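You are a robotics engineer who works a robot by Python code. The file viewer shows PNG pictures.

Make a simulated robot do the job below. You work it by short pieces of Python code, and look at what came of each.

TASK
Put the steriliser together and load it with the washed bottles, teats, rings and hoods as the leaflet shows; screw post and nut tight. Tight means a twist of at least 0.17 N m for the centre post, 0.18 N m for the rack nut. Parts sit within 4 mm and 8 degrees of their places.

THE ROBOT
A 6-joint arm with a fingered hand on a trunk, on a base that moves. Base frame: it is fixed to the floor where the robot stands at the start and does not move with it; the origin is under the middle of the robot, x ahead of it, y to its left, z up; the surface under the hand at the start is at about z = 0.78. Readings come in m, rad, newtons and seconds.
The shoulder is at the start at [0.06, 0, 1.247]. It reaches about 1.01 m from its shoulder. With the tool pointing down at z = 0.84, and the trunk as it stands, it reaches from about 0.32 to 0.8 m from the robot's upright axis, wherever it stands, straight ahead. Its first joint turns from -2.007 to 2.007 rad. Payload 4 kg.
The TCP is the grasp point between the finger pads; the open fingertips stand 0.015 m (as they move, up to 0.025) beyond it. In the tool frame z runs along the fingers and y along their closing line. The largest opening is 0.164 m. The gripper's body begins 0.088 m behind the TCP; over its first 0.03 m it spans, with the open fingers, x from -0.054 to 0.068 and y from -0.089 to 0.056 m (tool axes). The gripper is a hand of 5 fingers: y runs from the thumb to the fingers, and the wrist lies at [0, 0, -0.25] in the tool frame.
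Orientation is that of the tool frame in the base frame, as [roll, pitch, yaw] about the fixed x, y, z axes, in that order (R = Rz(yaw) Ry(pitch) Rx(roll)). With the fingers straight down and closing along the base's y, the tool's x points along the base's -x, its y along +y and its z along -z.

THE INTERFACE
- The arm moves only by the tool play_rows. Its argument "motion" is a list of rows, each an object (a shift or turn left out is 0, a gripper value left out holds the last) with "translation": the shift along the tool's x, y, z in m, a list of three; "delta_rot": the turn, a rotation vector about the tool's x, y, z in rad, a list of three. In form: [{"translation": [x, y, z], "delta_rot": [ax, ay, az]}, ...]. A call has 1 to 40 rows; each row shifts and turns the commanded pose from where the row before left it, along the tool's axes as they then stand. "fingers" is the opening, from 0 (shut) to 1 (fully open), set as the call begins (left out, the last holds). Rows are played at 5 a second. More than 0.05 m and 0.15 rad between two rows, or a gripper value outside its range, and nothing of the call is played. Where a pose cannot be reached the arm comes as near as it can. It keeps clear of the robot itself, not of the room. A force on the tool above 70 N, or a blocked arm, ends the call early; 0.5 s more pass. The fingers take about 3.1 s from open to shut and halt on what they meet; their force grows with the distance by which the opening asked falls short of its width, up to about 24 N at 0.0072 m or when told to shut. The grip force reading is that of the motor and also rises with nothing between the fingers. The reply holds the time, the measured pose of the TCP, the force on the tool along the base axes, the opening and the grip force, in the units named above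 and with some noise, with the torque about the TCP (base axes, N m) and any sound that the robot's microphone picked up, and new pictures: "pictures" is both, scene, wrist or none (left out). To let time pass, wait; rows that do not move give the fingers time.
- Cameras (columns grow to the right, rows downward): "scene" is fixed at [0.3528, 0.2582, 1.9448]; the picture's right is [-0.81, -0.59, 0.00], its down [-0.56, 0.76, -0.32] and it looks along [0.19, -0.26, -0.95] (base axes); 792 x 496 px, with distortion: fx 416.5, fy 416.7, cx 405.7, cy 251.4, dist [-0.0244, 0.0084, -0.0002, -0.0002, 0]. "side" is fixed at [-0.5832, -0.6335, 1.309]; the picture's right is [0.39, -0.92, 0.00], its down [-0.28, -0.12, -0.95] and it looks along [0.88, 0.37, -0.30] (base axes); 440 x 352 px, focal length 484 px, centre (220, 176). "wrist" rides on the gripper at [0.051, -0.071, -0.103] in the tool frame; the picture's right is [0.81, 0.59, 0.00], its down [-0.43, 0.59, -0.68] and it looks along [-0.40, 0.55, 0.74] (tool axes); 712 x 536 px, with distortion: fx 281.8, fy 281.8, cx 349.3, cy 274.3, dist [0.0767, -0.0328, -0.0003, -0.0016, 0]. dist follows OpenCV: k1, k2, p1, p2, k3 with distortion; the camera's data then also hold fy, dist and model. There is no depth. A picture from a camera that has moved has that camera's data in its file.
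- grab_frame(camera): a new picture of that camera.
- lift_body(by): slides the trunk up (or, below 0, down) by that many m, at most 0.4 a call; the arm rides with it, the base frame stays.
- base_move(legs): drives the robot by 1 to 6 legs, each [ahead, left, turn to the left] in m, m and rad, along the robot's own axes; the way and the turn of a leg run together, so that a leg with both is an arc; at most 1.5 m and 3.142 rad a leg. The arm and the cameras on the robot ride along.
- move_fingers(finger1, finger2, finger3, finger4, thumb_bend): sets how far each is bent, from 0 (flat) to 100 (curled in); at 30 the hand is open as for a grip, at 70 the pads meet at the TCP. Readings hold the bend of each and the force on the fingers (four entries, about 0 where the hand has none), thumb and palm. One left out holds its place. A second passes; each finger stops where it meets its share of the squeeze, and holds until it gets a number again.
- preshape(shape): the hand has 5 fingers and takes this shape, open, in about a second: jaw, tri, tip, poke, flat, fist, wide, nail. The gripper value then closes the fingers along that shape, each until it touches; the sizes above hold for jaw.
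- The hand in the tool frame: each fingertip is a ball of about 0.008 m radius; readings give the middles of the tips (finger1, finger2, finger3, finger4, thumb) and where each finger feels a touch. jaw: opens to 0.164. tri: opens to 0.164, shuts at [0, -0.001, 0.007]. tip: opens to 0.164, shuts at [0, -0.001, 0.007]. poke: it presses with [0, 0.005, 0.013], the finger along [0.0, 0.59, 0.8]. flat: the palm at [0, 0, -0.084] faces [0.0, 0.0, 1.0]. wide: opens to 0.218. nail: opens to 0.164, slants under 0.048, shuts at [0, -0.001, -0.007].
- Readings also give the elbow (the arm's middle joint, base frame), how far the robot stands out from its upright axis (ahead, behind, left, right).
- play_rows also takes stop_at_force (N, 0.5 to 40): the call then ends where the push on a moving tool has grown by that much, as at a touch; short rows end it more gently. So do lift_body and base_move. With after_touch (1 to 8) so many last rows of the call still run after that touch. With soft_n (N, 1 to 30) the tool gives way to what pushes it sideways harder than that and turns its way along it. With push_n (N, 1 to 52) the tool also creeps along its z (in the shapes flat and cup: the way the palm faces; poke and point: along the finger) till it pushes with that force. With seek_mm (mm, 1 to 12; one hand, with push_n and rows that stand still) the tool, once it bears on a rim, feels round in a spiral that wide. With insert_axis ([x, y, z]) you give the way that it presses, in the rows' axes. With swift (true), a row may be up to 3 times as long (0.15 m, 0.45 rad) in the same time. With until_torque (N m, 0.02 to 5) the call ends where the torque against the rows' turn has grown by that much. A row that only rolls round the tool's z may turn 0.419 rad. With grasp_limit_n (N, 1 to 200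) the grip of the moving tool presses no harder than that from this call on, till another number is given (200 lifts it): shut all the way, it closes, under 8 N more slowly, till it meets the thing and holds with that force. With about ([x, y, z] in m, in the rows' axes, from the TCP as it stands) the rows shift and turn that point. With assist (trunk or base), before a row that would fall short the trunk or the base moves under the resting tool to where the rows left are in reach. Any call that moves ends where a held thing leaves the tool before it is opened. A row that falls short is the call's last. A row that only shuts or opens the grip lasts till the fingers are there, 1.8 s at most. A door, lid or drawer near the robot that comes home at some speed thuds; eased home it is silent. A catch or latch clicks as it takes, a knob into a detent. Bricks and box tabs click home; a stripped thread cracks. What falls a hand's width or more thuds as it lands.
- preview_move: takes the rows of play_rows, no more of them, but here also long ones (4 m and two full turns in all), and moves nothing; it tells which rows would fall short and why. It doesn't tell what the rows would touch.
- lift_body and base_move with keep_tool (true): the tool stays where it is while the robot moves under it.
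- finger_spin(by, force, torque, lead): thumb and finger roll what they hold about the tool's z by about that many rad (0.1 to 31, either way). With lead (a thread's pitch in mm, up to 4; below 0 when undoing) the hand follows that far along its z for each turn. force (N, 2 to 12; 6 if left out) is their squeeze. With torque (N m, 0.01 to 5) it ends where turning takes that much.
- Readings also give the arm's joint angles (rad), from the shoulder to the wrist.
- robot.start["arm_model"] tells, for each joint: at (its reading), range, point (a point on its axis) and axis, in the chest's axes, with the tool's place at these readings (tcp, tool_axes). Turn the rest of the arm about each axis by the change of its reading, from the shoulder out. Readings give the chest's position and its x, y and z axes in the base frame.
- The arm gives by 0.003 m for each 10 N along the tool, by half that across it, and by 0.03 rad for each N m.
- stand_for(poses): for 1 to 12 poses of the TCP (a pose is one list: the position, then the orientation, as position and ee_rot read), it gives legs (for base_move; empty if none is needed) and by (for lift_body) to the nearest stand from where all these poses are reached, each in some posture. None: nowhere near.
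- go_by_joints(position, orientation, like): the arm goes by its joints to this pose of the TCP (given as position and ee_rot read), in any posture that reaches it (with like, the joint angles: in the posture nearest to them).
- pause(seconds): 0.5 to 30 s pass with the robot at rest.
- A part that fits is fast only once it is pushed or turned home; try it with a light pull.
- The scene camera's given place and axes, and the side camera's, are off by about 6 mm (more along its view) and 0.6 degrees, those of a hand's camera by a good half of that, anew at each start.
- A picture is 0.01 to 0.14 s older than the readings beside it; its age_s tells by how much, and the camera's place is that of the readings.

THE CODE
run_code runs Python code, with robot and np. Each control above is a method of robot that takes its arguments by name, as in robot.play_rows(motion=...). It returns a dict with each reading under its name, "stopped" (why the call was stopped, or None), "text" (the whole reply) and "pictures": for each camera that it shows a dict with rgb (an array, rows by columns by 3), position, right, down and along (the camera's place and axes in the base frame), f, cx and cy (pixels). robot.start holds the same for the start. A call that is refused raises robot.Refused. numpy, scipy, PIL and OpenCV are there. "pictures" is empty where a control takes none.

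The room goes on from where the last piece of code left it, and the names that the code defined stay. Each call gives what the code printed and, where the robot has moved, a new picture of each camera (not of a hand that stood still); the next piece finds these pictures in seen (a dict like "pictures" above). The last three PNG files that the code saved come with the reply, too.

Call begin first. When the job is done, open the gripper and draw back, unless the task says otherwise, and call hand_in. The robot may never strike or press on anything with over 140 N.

Request:
begin()

```text
The code runs in /workdir/runs/start0.
time: 0.0
position: [0.2413, -0.3898, 1.066]
ee_rot: [3.141, 0.001, -3.141]
wrist_force: [0.2, -0.5, -0.1]
wrist_torque: [0.01, 0.0, -0.02]
opening: 0.1639
finger_force: 0.1
shape: jaw
bend: [30.0, 30.0, 30.0, 30.0, 30.0]
finger forces: [0.1, 0.1, 0.1, 0.1, 0.0, 0.0]
fingertips: [[0.0855, -0.0273, 0.0068], [0.0529, 0.0726, 0.0069], [-0.0525, 0.0728, 0.0069], [-0.0853, -0.0281, 0.0078], [0.0002, -0.0897, 0.0075]]
joint angles: [1.136, 0.237, 0.0, 2.138, 0.0, 0.766, -2.707]
elbow: [0.1114, -0.1116, 1.5789]
trunk travel left (down, up): [-0.775, 0.215]
robot x, y, heading: [0.0005, -0.0006, -0.001]
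stands out: [0.337, 0.308, 0.308, 0.489]
chest position: [0.0001, -0.0003, 1.2467]
chest axes: [[1.0, 0.0, -0.0003], [0.0, 1.0, 0.0005], [0.0003, -0.0005, 1.0]]
at 0 s; pictures: scene, wrist, side
```

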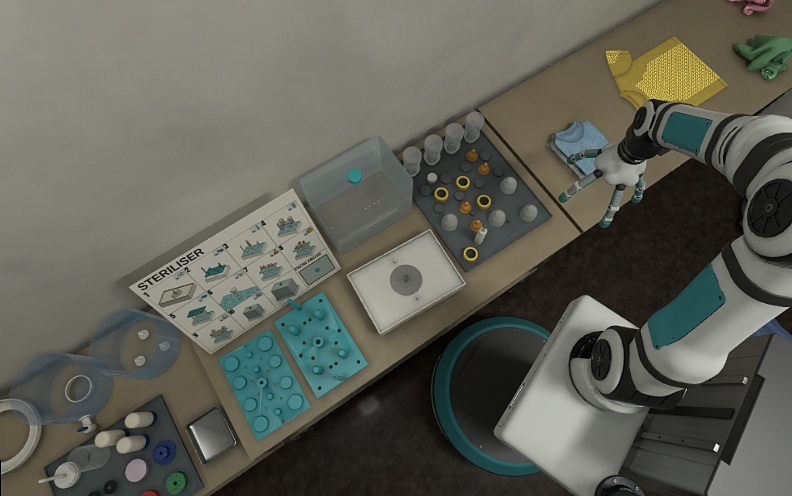

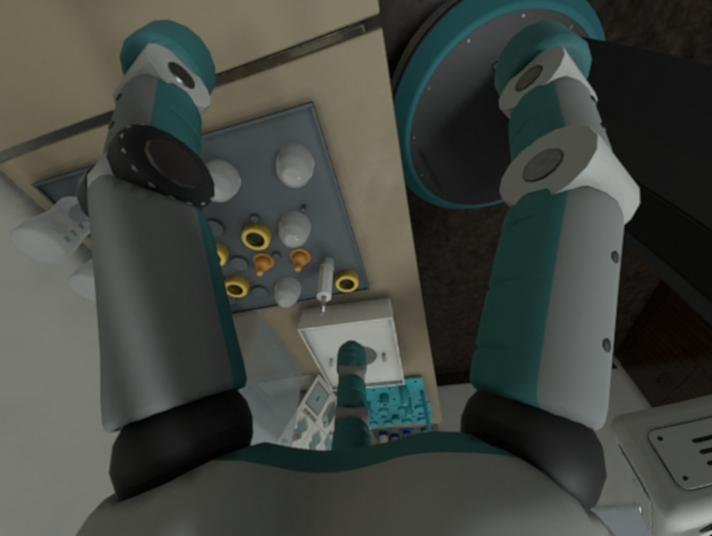

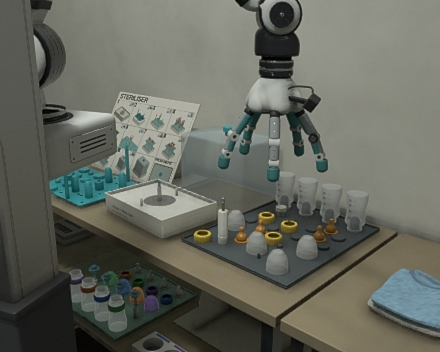

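```python
import cv2, json
from PIL import Image
print(robot.start.keys())
for k,v in robot.start.items():
    if k not in('pictures','text'): print(k,v)
for k,p in robot.start['pictures'].items():
    print(k,{a:(b if a!='rgb' else b.shape) for a,b in p.items()})
def crop(img,x0,y0,x1,y1,s,name):
    im=Image.fromarray(img[y0:y1,x0:x1]).resize((int((x1-x0)*s),int((y1-y0)*s)),Image.BICUBIC); im.save(name)
P=robot.start['pictures']
crop(P['scene']['rgb'],120,170,380,450,4,'a.png')
crop(P['scene']['rgb'],290,90,570,350,4,'b.png')
crop(P['side']['rgb'],30,80,400,310,3.5,'c.png')
```

```text
dict_keys(['stopped', 'text', 'time', 'position', 'ee_rot', 'wrist_force', 'wrist_torque', 'opening', 'finger_force', 'shape', 'bend', 'finger forces', 'fingertips', 'joint angles', 'elbow', 'trunk travel left (down, up)', 'robot x, y, heading', 'stands out', 'chest position', 'chest axes', 'pictures', 'arm_model'])
stopped None
time 0.0
position [0.2413, -0.3898, 1.066]
ee_rot [3.141, 0.001, -3.141]
wrist_force [0.2, -0.5, -0.1]
wrist_torque [0.01, 0.0, -0.02]
opening 0.1639
finger_force 0.1
shape jaw
bend [30.0, 30.0, 30.0, 30.0, 30.0]
finger forces [0.1, 0.1, 0.1, 0.1, 0.0, 0.0]
fingertips [[0.0855, -0.0273, 0.0068], [0.0529, 0.0726, 0.0069], [-0.0525, 0.0728, 0.0069], [-0.0853, -0.0281, 0.0078], [0.0002, -0.0897, 0.0075]]
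joint angles [1.136, 0.237, 0.0, 2.138, 0.0, 0.766, -2.707]
elbow [0.1114, -0.1116, 1.5789]
trunk travel left (down, up) [-0.775, 0.215]
robot x, y, heading [0.0005, -0.0006, -0.001]
stands out [0.337, 0.308, 0.308, 0.489]
chest position [0.0001, -0.0003, 1.2467]
chest axes [[1.0, 0.0, -0.0003], [0.0, 1.0, 0.0005], [0.0003, -0.0005, 1.0]]
arm_model {'at': [1.13673, 0.23702, 0.0, 2.13838, -0.00017, 0.76603, -2.70735], 'range': [[-1.95477, 1.95477], [-0.31416, 2.70526], [0.0, 0.0], [0.03491, 2.56563], [-2.86234, 2.86234], [-1.41372, 1.41372], [-3.00197, 3.00197]], 'point': [[0.0597, 0.0005, -0.0997], [0.0597, 0.0006, 0.0003], [0.0701, -0.0219, 0.1032], [0.1103, -0.1088, 0.3342], [0.1599, -0.2156, 0.268], [0.2401, -0.3886, 0.07], [0.2401, -0.3887, 0.0]], 'axis': [[0.0003, -0.0005, -1.0], [0.9073, 0.4206, 0.0001], [0.0, 0.0, 0.0], [0.9073, 0.4206, 0.0001], [0.2918, -0.6294, -0.7202], [0.9072, 0.4207, 0.0], [0.0002, -0.0005, -1.0]], 'slides': [False, False, False, False, False, False, False], 'tcp': [0.2401, -0.3888, -0.18], 'tool_axes': [[-1.0, 0.0, -0.0002], [0.0, 1.0, -0.0005], [0.0002, -0.0005, -1.0]]}
scene {'position': array([0.3528, 0.2582, 1.9448]), 'right': array([-0.8076, -0.5897,  0.    ]), 'down': array([-0.5579,  0.764 , -0.3242]), 'along': array([ 0.1912, -0.2618, -0.946 ]), 'f': 416.5, 'cx': 405.7, 'cy': 251.4, 'fy': 416.7, 'dist': array([-0.0244,  0.0084, -0.0002, -0.0002,  0.    ]), 'model': 'radial', 'age_s': 0.06, 'rgb': (496, 792, 3)}
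wrist {'position': array([ 0.1878, -0.4606,  1.1708]), 'right': array([-0.8096,  0.587 ,  0.0014]), 'down': array([0.4327, 0.5953, 0.677 ]), 'along': array([ 0.3965,  0.5487, -0.736 ]), 'f': 281.8, 'cx': 349.3, 'cy': 274.3, 'fy': 281.8, 'dist': array([ 0.0767, -0.0328, -0.0003, -0.0016,  0.    ]), 'model': 'radial', 'age_s': 0.05, 'rgb': (536, 712, 3)}
side {'position': array([-0.5832, -0.6335,  1.309 ]), 'right': array([ 0.3923, -0.9198,  0.    ]), 'down': array([-0.2801, -0.1195, -0.9525]), 'along': array([ 0.8761,  0.3737, -0.3045]), 'f': 483.6, 'cx': 220.0, 'cy': 176.0, 'age_s': 0.079, 'rgb': (352, 440, 3)}
at 0 s; pictures: a.png, b.png, c.png
```

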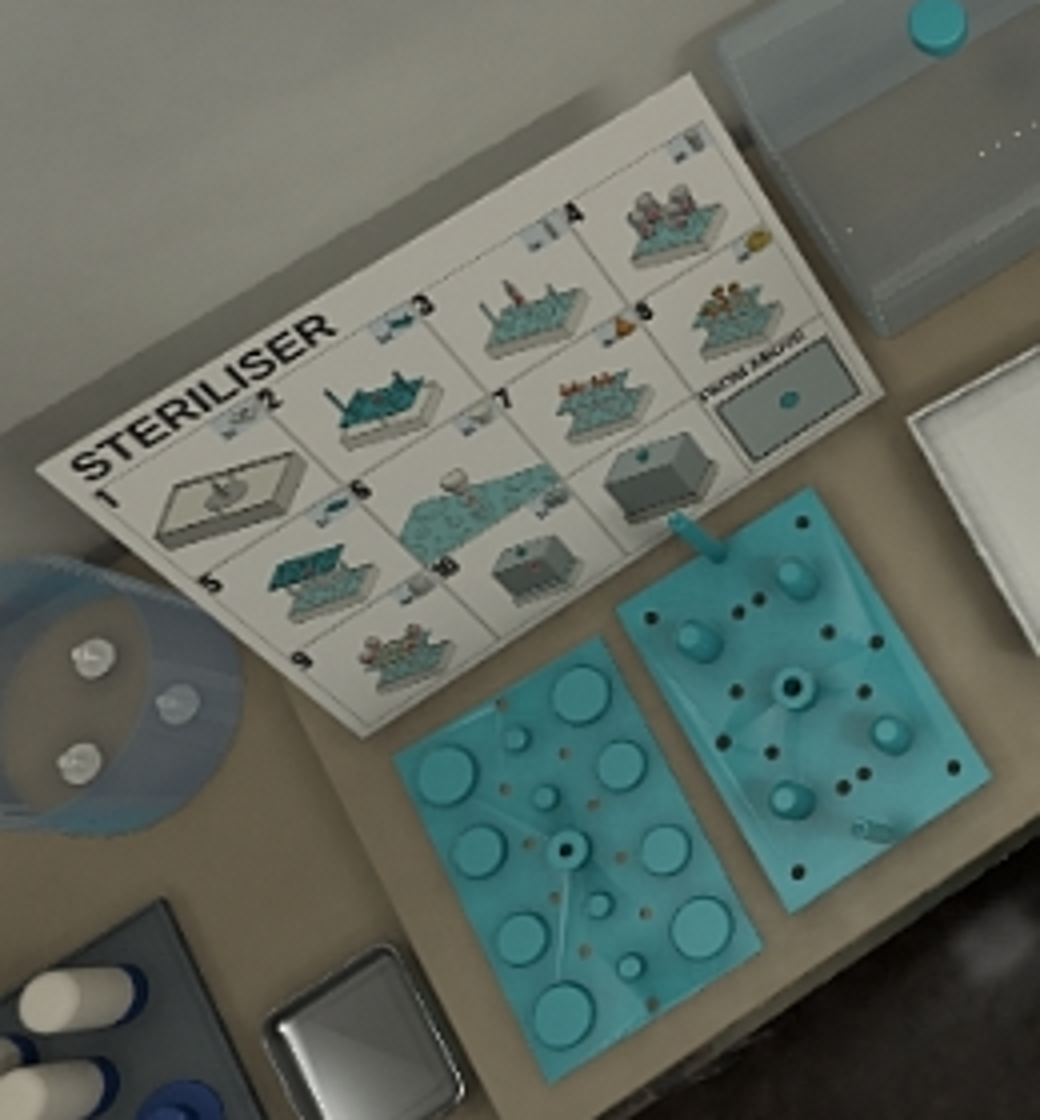

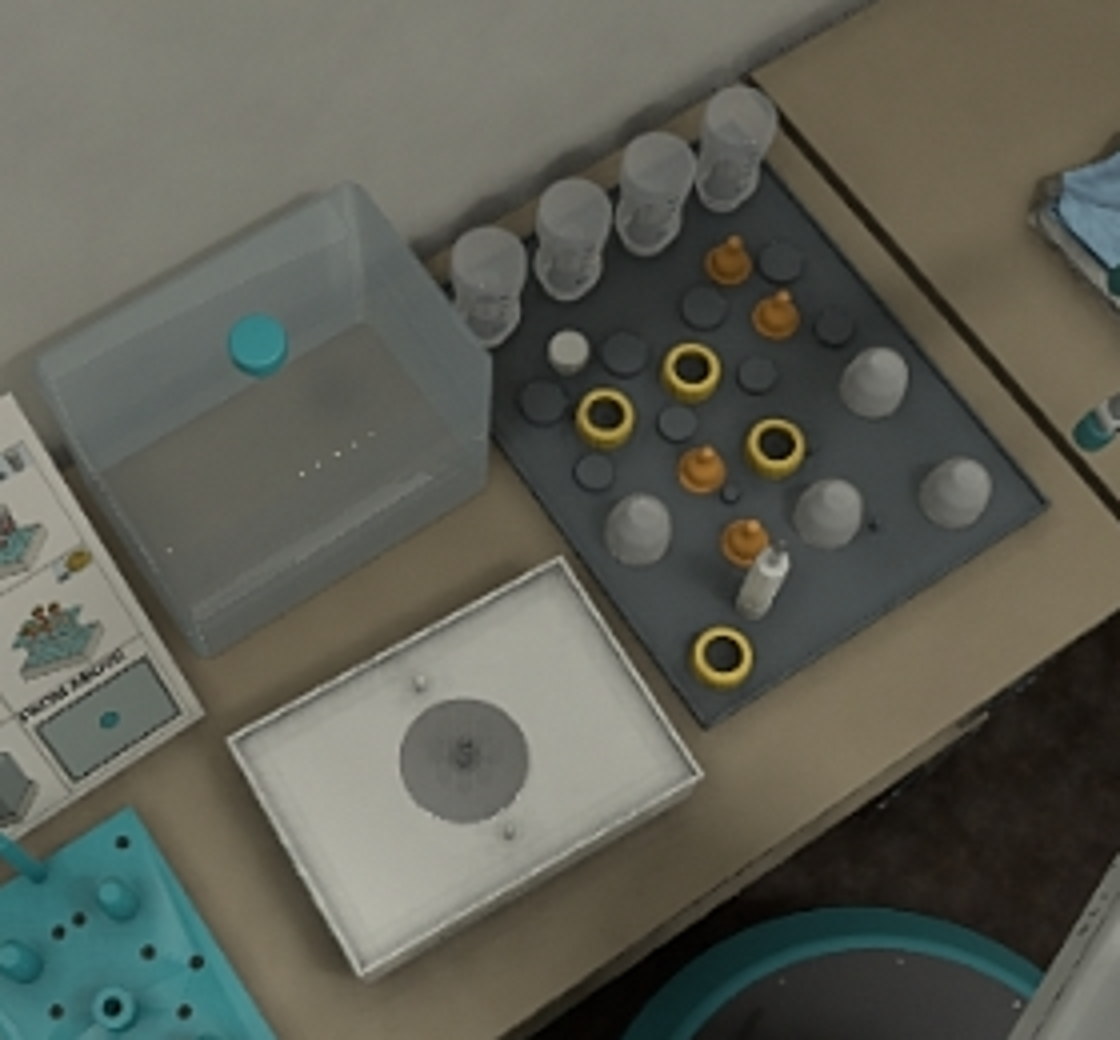

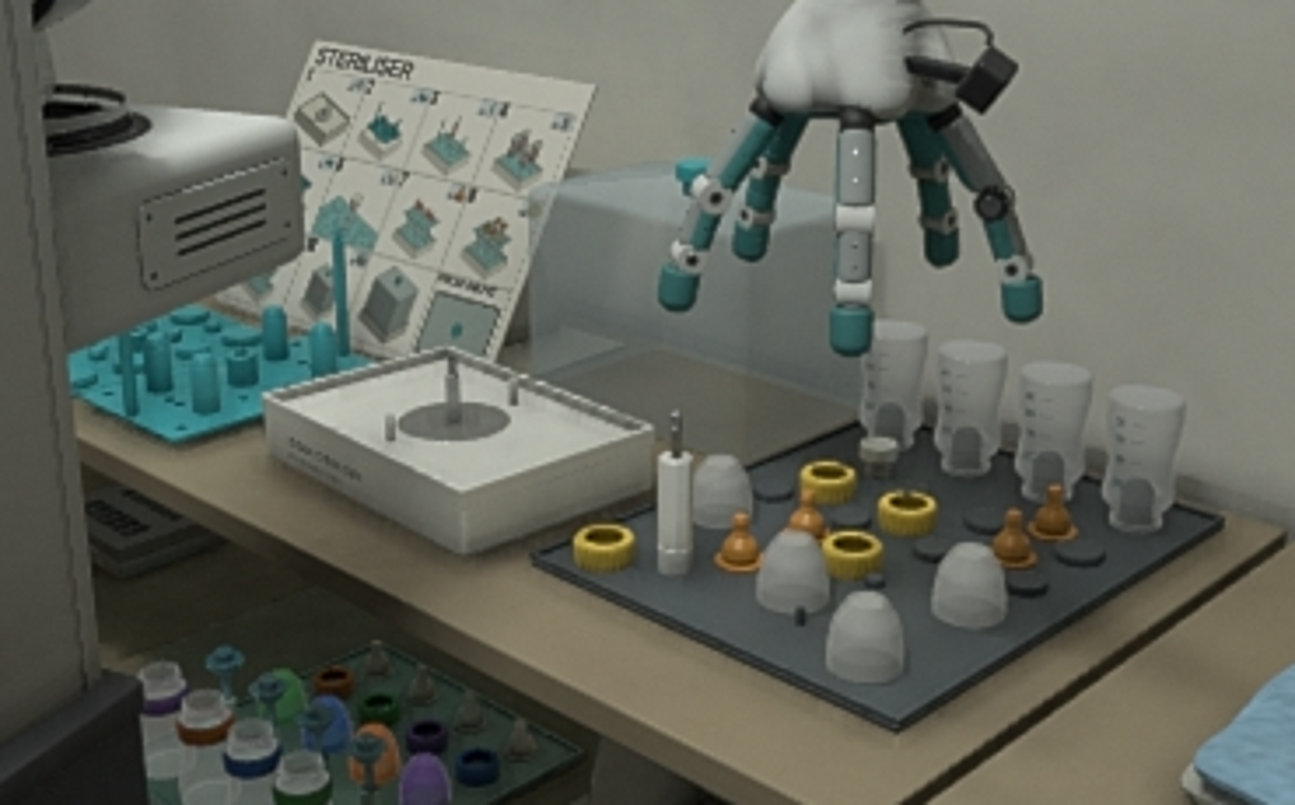

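```python
from scipy.spatial.transform import Rotation as Rot
import time
np.set_printoptions(precision=4,suppress=True,linewidth=150)
def Kd(c):
    K=np.array([[c['f'],0,c['cx']],[0,c.get('fy',c['f']),c['cy']],[0,0,1.]])
    d=np.array(c.get('dist',np.zeros(5)),float)
    return K,d
def camR(c):
    R=np.array([c['right'],c['down'],c['along']],float).T
    U,_,Vt=np.linalg.svd(R); return U@Vt
def ray(c,uv):
    K,d=Kd(c)
    p=cv2.undistortPointsIter(np.array(uv,float).reshape(-1,1,2),K,d,None,None,(cv2.TERM_CRITERIA_COUNT|cv2.TERM_CRITERIA_EPS,50,1e-9)).reshape(-1,2)
    v=np.c_[p,np.ones(len(p))]@camR(c).T
    return v/np.linalg.norm(v,axis=1,keepdims=True)
def bp(c,uv,z):
    v=ray(c,uv); o=np.array(c['position'])
    t=(z-o[2])/v[:,2]
    r=o+v*t[:,None]
    return r[0] if np.ndim(uv)==1 else r
def proj(c,X):
    K,d=Kd(c); X0=np.array(X,float); Xc=(X0.reshape(-1,3)-c['position'])@camR(c)
    p,_=cv2.projectPoints(Xc,np.zeros(3),np.zeros(3),K,d)
    p=p.reshape(-1,2)
    return p[0] if X0.ndim==1 else p
def tri(obs):
    A=np.zeros((3,3));b=np.zeros(3)
    for c,uv in obs:
        v=ray(c,uv)[0]; M=np.eye(3)-np.outer(v,v); A+=M; b+=M@c['position']
    X=np.linalg.solve(A,b)
    return X,[np.round(proj(c,X)-np.array(uv),1) for c,uv in obs]
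S=P['scene'];SD=P['side']
def b_(x,y): return (290+(x+.5)/4-.5,90+(y+.5)/4-.5)
def a_(x,y): return (120+(x+.5)/4-.5,170+(y+.5)/4-.5)
def c_(x,y): return (30+(x+.5)/3.5-.5,80+(y+.5)/3.5-.5)
for n,u,v in [('mat near-left',b_(706,726),c_(532,560)),('mat near-right',b_(1047,505),c_(897,722)),('base rim near right',b_(702,774),c_(463,492)),('base rim far right',b_(560,559),c_(652,427)),('base near left',b_(364,977),c_(264,397)),('base far left',b_(229,739),c_(450,349)),('post top',b_(780,543),c_(676,412)),('nut top',b_(568,350),c_(879,443)),('lid knob',b_(259,342),c_(697,163)),('bottle4 top',b_(741,116),c_(1147,394)),('leaf TR',a_(690,73),c_(596,85)),('leaf TL',a_(38,467),c_(318,42)),('handle',a_(678,520),c_(338,230)),('ring',b_(722,655),c_(604,536)),('hood',b_(965,478),c_(866,595)),('teat',b_(750,527),c_(741,514))]:
    print(n,*tri([(S,u),(SD,v)]))
for n,u in [('leaf BR',a_(885,396)),('leaf BL',a_(364,738)),('r1',a_(808,487)),('r1',a_(990,775)),('r1',a_(792,912)),('r1',a_(617,608)),('r2',a_(600,634)),('r2',a_(762,947)),('r2',a_(552,1083)),('r2',a_(395,757)),('lid',b_(207,657)),('lid',b_(488,485))]:
    print(n,bp(S,u,0.785))
```

```text
mat near-left [ 0.4067 -0.1119  0.7858] [array([0., 2.]), array([ 2.2, -0.8])]
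mat near-right [ 0.2948 -0.4129  0.7836] [array([-0.2,  1.3]), array([ 1.7, -0.9])]
base rim near right [ 0.3883 -0.0662  0.8378] [array([0. , 1.6]), array([ 1.7, -0.6])]
base rim far right [ 0.5581 -0.1384  0.839 ] [array([-0.1,  1.3]), array([ 1.3, -0.6])]
base near left [0.4916 0.1793 0.8405] [array([0.1, 1.5]), array([ 1.4, -0.3])]
base far left [0.6651 0.105  0.8396] [array([-0. ,  1.4]), array([ 1.2, -0.4])]
post top [ 0.4326 -0.2115  0.9048] [array([-0.1,  1.5]), array([ 1.5, -0.7])]
nut top [ 0.6577 -0.2933  0.8132] [array([-0.1,  0.8]), array([ 0.8, -0.4])]
lid knob [ 0.7682 -0.0886  1.0044] [array([-0.1,  0.9]), array([ 0.7, -0.4])]
bottle4 top [ 0.647  -0.4984  0.8871] [array([-0.1,  0.6]), array([ 0.6, -0.4])]
leaf TR [0.8454 0.0445 1.0529] [array([-0.1,  1.2]), array([ 0.8, -0.4])]
leaf TL [0.9771 0.4417 1.0544] [array([-0.1,  1.4]), array([ 0.8, -0.2])]
handle [0.7176 0.2527 0.922 ] [array([-0. ,  1.4]), array([ 1. , -0.3])]
ring [ 0.4268 -0.1585  0.8042] [array([-0. ,  1.5]), array([ 1.6, -0.7])]
hood [ 0.3575 -0.3713  0.8297] [array([-0.1,  0.7]), array([ 0.8, -0.4])]
teat [ 0.4642 -0.2479  0.8213] [array([-0.1,  1.1]), array([ 1.1, -0.5])]
leaf BR [0.7081 0.0909 0.785 ]
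leaf BL [0.8424 0.4905 0.785 ]
r1 [0.7098 0.176  0.785 ]
r1 [0.4829 0.2567 0.785 ]
r1 [0.5345 0.4032 0.785 ]
r1 [0.7621 0.3214 0.785 ]
r2 [0.7596 0.3419 0.785 ]
r2 [0.5363 0.4316 0.785 ]
r2 [0.5918 0.5745 0.785 ]
r2 [0.8164 0.487  0.785 ]
lid [0.7353 0.0549 0.785 ]
lid [ 0.6495 -0.1787  0.785 ]
at 0 s; pictures: none, as the robot has not moved
```

```python
last=dict(robot.start)
def upd(r):
    global last
    last=r; return r
def Rof(r=None):
    r=r or last; return Rot.from_euler('xyz',r['ee_rot']).as_matrix()
def pos(r=None):
    r=r or last; return np.array(r['position'],float)
def eul(R): return Rot.from_matrix(R).as_euler('xyz').tolist()
def Rdown(yaw_deg):
    # yaw 0: tool y along +y (fingers 2,3 at +y, thumb at -y)
    return Rot.from_euler('z',yaw_deg,degrees=True).as_matrix()@np.diag([-1.,1,-1])
def yawof(R=None):
    R=Rof() if R is None else R
    return np.degrees(np.arctan2(-R[0,1],R[1,1]))
def rows_between(p0,R0,p1,R1,step=0.04,astep=0.14,nmin=1):
    rv=Rot.from_matrix(R0.T@R1).as_rotvec()
    n=int(max(nmin,np.ceil(np.linalg.norm(p1-p0)/step),np.ceil(np.linalg.norm(rv)/astep)))
    rows=[];R=R0.copy();dR=Rot.from_rotvec(rv/n).as_matrix()
    for i in range(n):
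        rows.append({'translation':(R.T@(p1-p0)/n).tolist(),'delta_rot':(rv/n).tolist()}); R=R@dR
    return rows
def brief(r=None):
    r=r or last
    R=Rof(r)
    print('t',r['time'],'p',pos(r),'yaw %.1f'%yawof(R),'z',R[:,2].round(3),'F',r['wrist_force'],'T',r['wrist_torque'],'open',r['opening'],'ff',r['finger forces'],'q',r['joint angles'],'STOP:' if r['stopped'] else '',r['stopped'] or '')
def preview(p1,R1):
    rv=Rot.from_matrix(Rof().T@R1).as_rotvec()
    r=robot.preview_move(motion=[{'translation':(Rof().T@(np.array(p1)-pos())).tolist(),'delta_rot':rv.tolist()}])
    print(r['text'])
CAMP=np.array([0.051,-0.071,-0.103])
W=P['wrist']; R0=Rof(robot.start)
CAMR=R0.T@camR(W); print(CAMR, R0.T@(W['position']-pos()))
lc=np.array([0.843,0.267,0.92])
# heading of camera in the horizontal for yaw 0
print(np.degrees(np.arctan2((Rdown(0)@CAMR)[1,2],(Rdown(0)@CAMR)[0,2])))
def look_R(head_deg,tilt_deg):
    # camera heading head_deg; tool tilted by tilt towards this heading
    R=Rdown(head_deg-54.1)
    h=np.radians(head_deg); ax=np.array([np.sin(h),-np.cos(h),0])
    return Rot.from_rotvec(ax*np.radians(tilt_deg)).as_matrix()@R
R1=look_R(-18.4,30); print(R1[:,2],(R1@CAMR)[:,2])
n=np.array([-0.838,0.279,0.47]); cam=lc+0.33*n+np.array([0,0,0.05]); p1=cam-R1@CAMP; print(cam,p1)
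preview(p1,R1)
```

```text
[[ 0.8093 -0.4338 -0.3961]
 [ 0.5874  0.5955  0.548 ]
 [-0.0019 -0.6762  0.7367]] [ 0.0534 -0.0707 -0.1049]
54.14025222463664
[ 0.4744 -0.1578 -0.866 ] [ 0.9053 -0.3007 -0.2999]
[0.5665 0.3591 1.1251] [0.6873 0.3192 1.0796]
every row is in reach
fingertips at the last pose, as now bent (base frame): [[0.647, 0.388, 1.037], [0.74, 0.392, 1.087], [0.764, 0.294, 1.118], [0.685, 0.23, 1.087], [0.614, 0.288, 1.037]]
at 0 s; pictures: scene, wrist, side
```

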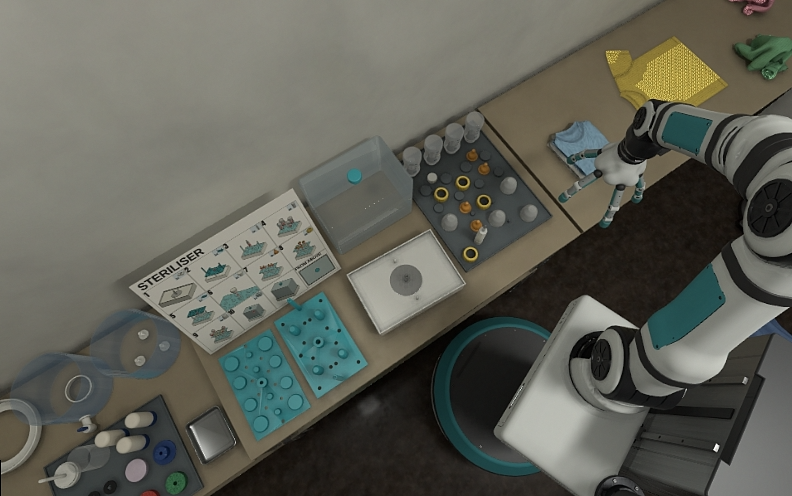

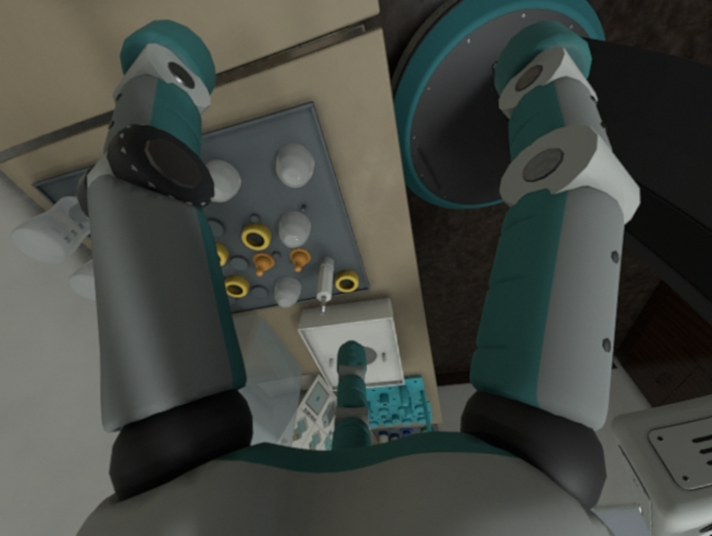

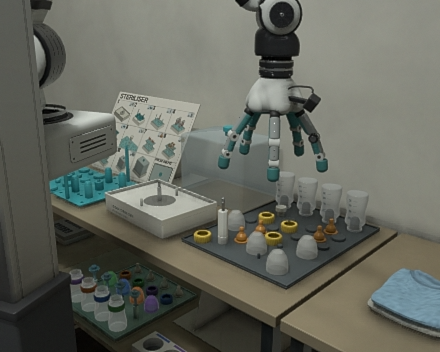

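```python
def play(rows,**kw):
    r=None
    for i in range(0,len(rows),40):
        r=upd(robot.play_rows(motion=rows[i:i+40],**kw))
        if r['stopped']: break
    return r
def goto(p1,R1=None,step=0.04,astep=0.14,fix=0,quiet=False,**kw):
    R1=Rof() if R1 is None else R1
    p1=np.array(p1,float)
    r=play(rows_between(pos(),Rof(),p1,R1,step,astep),**kw)
    if not quiet or r['stopped']: brief(r)
    return r
def snap(cam='wrist'):
    r=robot.grab_frame(camera=cam); upd(r) if 'position' in r else None
    return r['pictures'][cam]
def save(img,name,s=1,box=None,rot=False):
    if isinstance(img,dict): img=img['rgb']
    if box is not None:
        x0,y0,x1,y1=[int(v) for v in box]; img=img[max(y0,0):y1,max(x0,0):x1]
    if rot: img=img[::-1,::-1]
    Image.fromarray(np.ascontiguousarray(img)).resize((int(img.shape[1]*s),int(img.shape[0]*s)),Image.BICUBIC).save(name)
goto([0.40,-0.15,1.13],Rdown(-35))
goto(p1,R1)
upd(robot.preshape(shape='wide')); print(last['text'])
w=snap(); save(w,'a.png',2,rot=True)
```

```text
t 2.8 p [ 0.3998 -0.15    1.1297] yaw -35.0 z [ 0.003 -0.004 -1.   ] F [0.5, -0.3, 0.7] T [-0.01, 0.04, 0.03] open 0.1639 ff [0.0, 0.0, 0.1, 0.0, 0.0, 0.0] q [0.417, -0.026, 0.0, 2.265, -0.002, 0.899, -1.375]  
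t 6.2 p [0.6863 0.3219 1.0779] yaw -68.8 z [ 0.47  -0.158 -0.868] F [-0.2, -0.2, 0.6] T [0.0, 0.01, -0.02] open 0.1639 ff [0.1, 0.0, 0.0, 0.1, 0.1, 0.1] q [-0.616, 0.717, 0.0, 1.435, -0.618, 0.764, 0.719]  
time: 7.1
position: [0.6867, 0.3222, 1.0775]
ee_rot: [2.708, 0.295, 1.809]
wrist_force: [0.5, 0.3, -0.1]
wrist_torque: [0.02, 0.01, -0.01]
opening: 0.2179
finger_force: 0.2
shape: wide
bend: [0.0, 0.0, 0.0, 0.0, 0.0]
finger forces: [0.1, 0.1, 0.1, 0.0, 0.0, 0.1]
fingertips: [[0.1117, -0.0371, -0.0114], [0.0702, 0.0948, -0.0118], [-0.0698, 0.0945, -0.0112], [-0.1122, -0.0373, -0.0114], [-0.0001, -0.1169, -0.0134]]
joint angles: [-0.616, 0.717, 0.0, 1.435, -0.618, 0.763, 0.719]
elbow: [0.2712, 0.1525, 1.4872]
trunk travel left (down, up): [-0.775, 0.215]
robot x, y, heading: [0.0005, -0.0006, -0.001]
stands out: [0.791, 0.308, 0.432, 0.308]
chest position: [0.0014, 0.0023, 1.2462]
chest axes: [[1.0, 0.0, -0.0016], [0.0, 1.0, -0.0022], [0.0016, 0.0022, 1.0]]
at 7 s; pictures: scene, wrist, side, a.png
```

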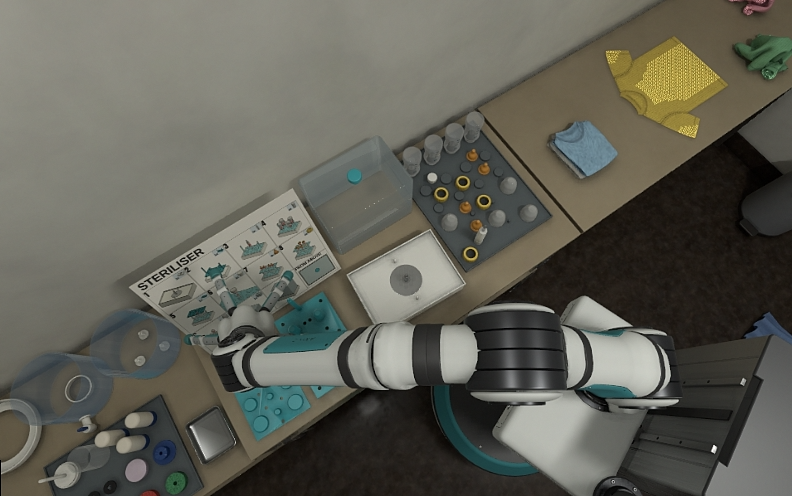

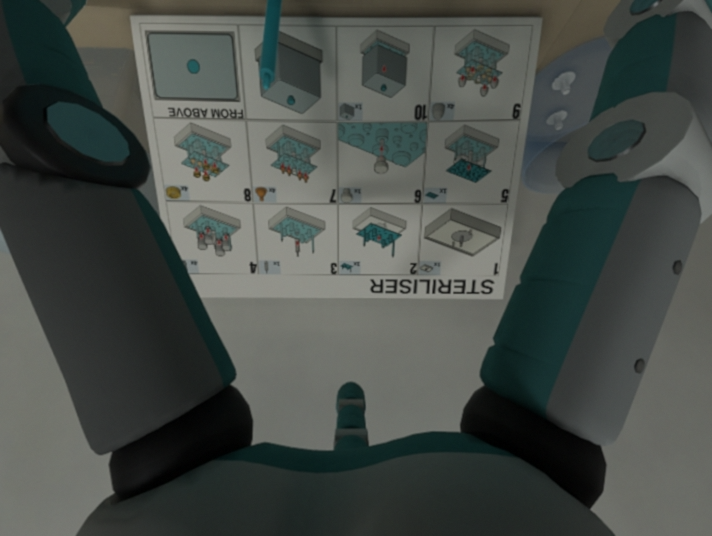

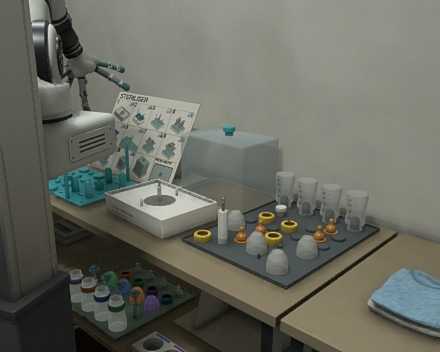

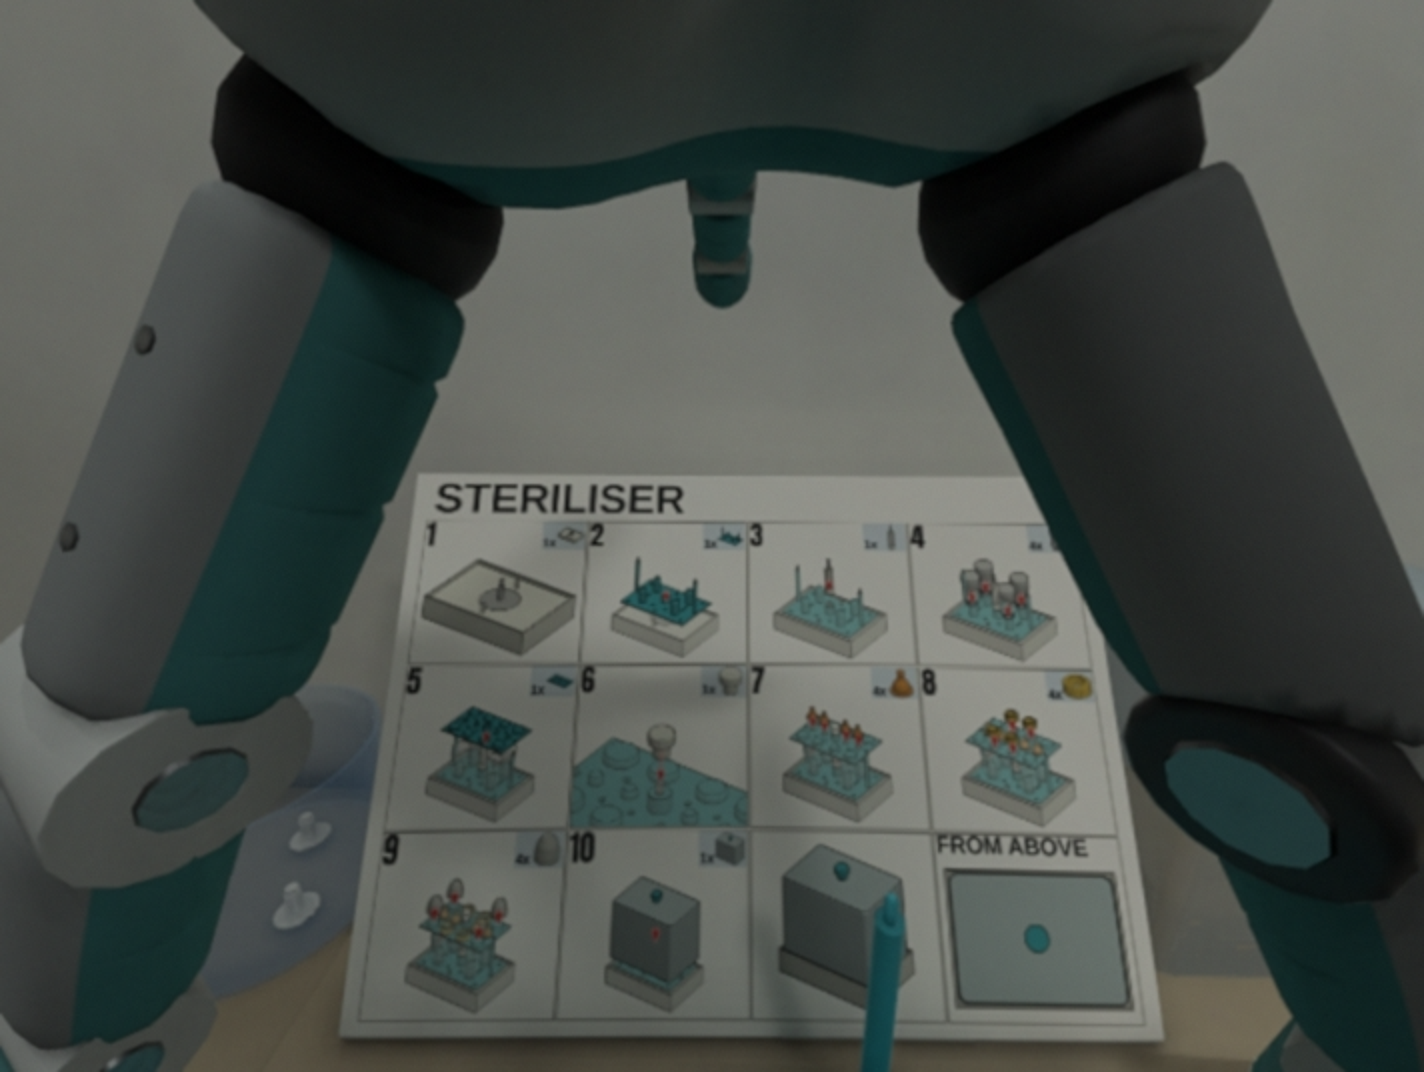

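```python
def wr(x,y,s=2): # from rotated, scaled wrist picture
    return (711-((x+.5)/s-.5),535-((y+.5)/s-.5))
TL,e=tri([(S,a_(38,467)),(SD,c_(318,42)),(w,wr(418,473))]);print(TL,e)
BL,e=tri([(S,a_(364,738)),(w,wr(341,1036))]);print(BL,e)
BR,e=tri([(S,a_(885,396)),(w,wr(1164,1041))]);print(BR,e)
TR=TL+BR-BL; print(TR)
ex=(BR-BL);ey=(BL-TL);nl=np.cross(ey,ex);nl/=np.linalg.norm(nl);print(nl,np.linalg.norm(ex),np.linalg.norm(ey))
print('table edge',bp(S,(581,233),0.78),bp(S,(255,461),0.78))
def leafpt(a,b): return TL+a*ex+b*ey
R2=look_R(-18.4,48)
def tips(p,R): return p+np.array(last['fingertips'])@R.T
for a,b in[(0.4,0.25),(0.75,0.25)]:
    p2=leafpt(a,b)+nl*0.06
    print(p2,(tips(p2,R2)-TL)@nl, tips(p2,R2)[:,2], p2+R2@CAMP); preview(p2,R2)
```

```text
[0.9788 0.44   1.0486] [array([1.6, 1. ]), array([1.5, 1.3]), array([5.3, 5.2])]
[0.8671 0.5021 0.7268] [array([ 0., -0.]), array([ 0.1, -0.1])]
[0.696  0.0916 0.7921] [array([2.8, 1.8]), array([ 8.7, 11. ])]
[0.8078 0.0294 1.1139]
[-0.8357  0.4069  0.3689] 0.4495558944887202 0.346263885968421
table edge [ 0.1959 -0.4232  0.78  ] [0.5655 0.6158 0.78  ]
[0.8323 0.3157 1.0164] [0.1117 0.0726 0.0301 0.0446 0.0965] [0.953  1.0508 1.1112 1.0505 0.955 ] [0.7041 0.358  1.0203]
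every row is in reach
fingertips at the last pose, as now bent (base frame): [[0.785, 0.403, 0.955], [0.883, 0.415, 1.053], [0.899, 0.29, 1.114], [0.812, 0.202, 1.053], [0.741, 0.271, 0.957]]
[0.7725 0.172  1.0393] [0.1117 0.0726 0.0301 0.0446 0.0965] [0.9759 1.0736 1.1341 1.0733 0.9779] [0.6442 0.2143 1.0432]
every row is in reach
fingertips at the last pose, as now bent (base frame): [[0.726, 0.259, 0.978], [0.823, 0.271, 1.076], [0.84, 0.146, 1.137], [0.752, 0.058, 1.075], [0.682, 0.128, 0.98]]
at 7 s; pictures: scene, wrist, side
```

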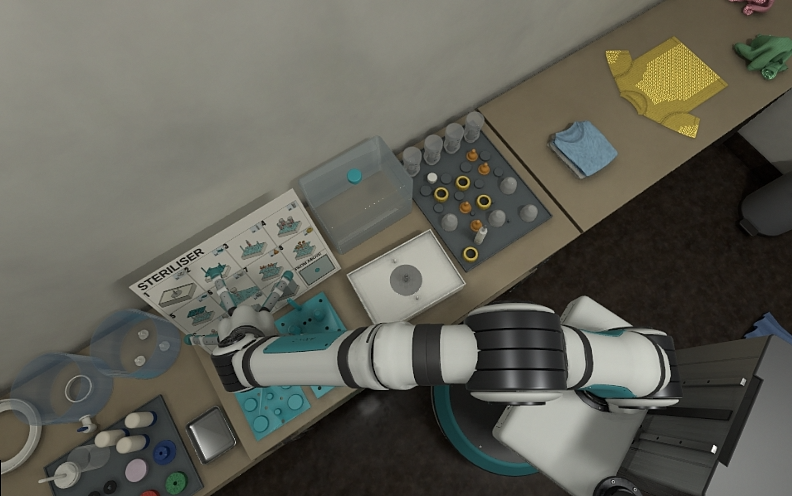

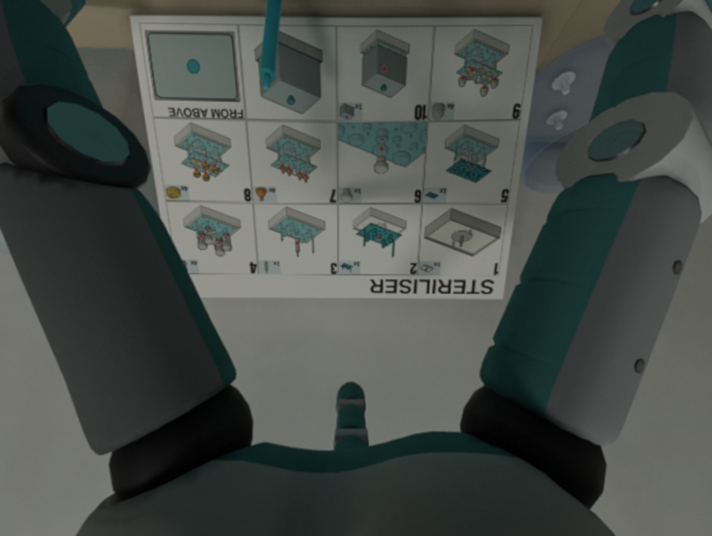

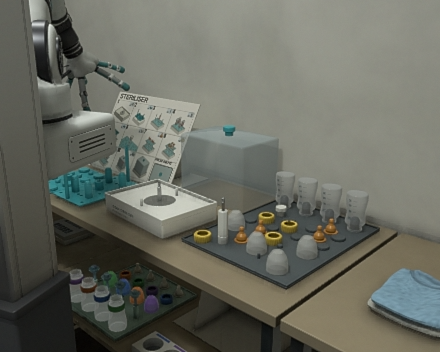

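```python
TL=np.array([0.9771,0.4417,1.0544]);TR=np.array([0.8454,0.0445,1.0529]);BL=np.array([0.8424,0.4905,0.785]);BR=np.array([0.7081,0.0909,0.785])
ex=(BR-BL);ey=(BL-TL);nl=np.cross(ey,ex);nl/=np.linalg.norm(nl);print(nl)
VIEWS={}
def snapn(name,n=3,cam='wrist'):
    cs=[];ps=[];Rs=[]
    for i in range(n):
        r=robot.grab_frame(camera=cam); cs.append(r['pictures'][cam])
        if 'position' in r: upd(r)
        ps.append(pos());Rs.append(Rof())
    c=dict(cs[0]); c['rgbf']=np.mean([k['rgb'].astype(np.float32) for k in cs],0); c['rgb']=c['rgbf'].round().astype(np.uint8)
    for k in('position','right','down','along'): c[k]=np.mean([q[k] for q in cs],0)
    c['tp']=np.mean(ps,0); c['tR']=Rot.from_matrix(np.array(Rs)).mean().as_matrix(); c['cam']=cam
    VIEWS[name]=c
    return c
def rectify(c,o,e1,e2,n1,n2):
    a,b=np.meshgrid((np.arange(n1)+.5)/n1,(np.arange(n2)+.5)/n2)
    X=o+a[...,None]*e1+b[...,None]*e2
    uv=proj(c,X.reshape(-1,3)).reshape(n2,n1,2).astype(np.float32)
    return cv2.remap(c['rgb'],uv[...,0],uv[...,1],cv2.INTER_CUBIC)
def bright(im,g=1.7): return np.clip(im.astype(float)*g,0,255).astype(np.uint8)
VIEWS['l0']=snapn('l0')
out=[]
for i,(a,b) in enumerate([(0.36,0.27),(0.72,0.27)]):
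    p2=leafpt(a,b)+nl*0.065
    print(p2,(tips(p2,R2)-TL)@nl)
    goto(p2,R2,step=0.025)
    c=snapn('l%d'%(i+1),4)
    save(bright(c['rgb']),'ab'[i]+'.png',3,box=(130,0,580,380),rot=True)
print(robot.grab_frame(camera='wrist').keys())
```

```text
[-0.837   0.2813  0.4694]
[0.838  0.3293 1.0122] [0.0994 0.0681 0.0474 0.0671 0.1007]
t 9.5 p [0.838  0.3277 1.0143] yaw -61.0 z [ 0.704 -0.231 -0.671] F [0.3, -0.1, -0.2] T [0.0, -0.03, -0.01] open 0.2179 ff [0.0, 0.0, 0.1, 0.0, 0.0, 0.0] q [-0.567, 1.168, 0.0, 0.916, -1.018, 0.737, 0.937]  
[0.7896 0.1854 1.0122] [0.0986 0.0679 0.0478 0.0664 0.1007]
t 11.3 p [0.7886 0.1846 1.0129] yaw -61.4 z [ 0.704 -0.233 -0.671] F [-1.0, 0.1, -0.1] T [0.01, 0.0, 0.03] open 0.2179 ff [0.0, 0.0, 0.1, 0.1, 0.1, 0.0] q [-0.414, 0.862, 0.0, 1.518, -1.445, 0.522, 1.349]  
dict_keys(['stopped', 'text', 'taken', 'pictures'])
at 11 s; pictures: scene, wrist, side, a.png, b.png
```

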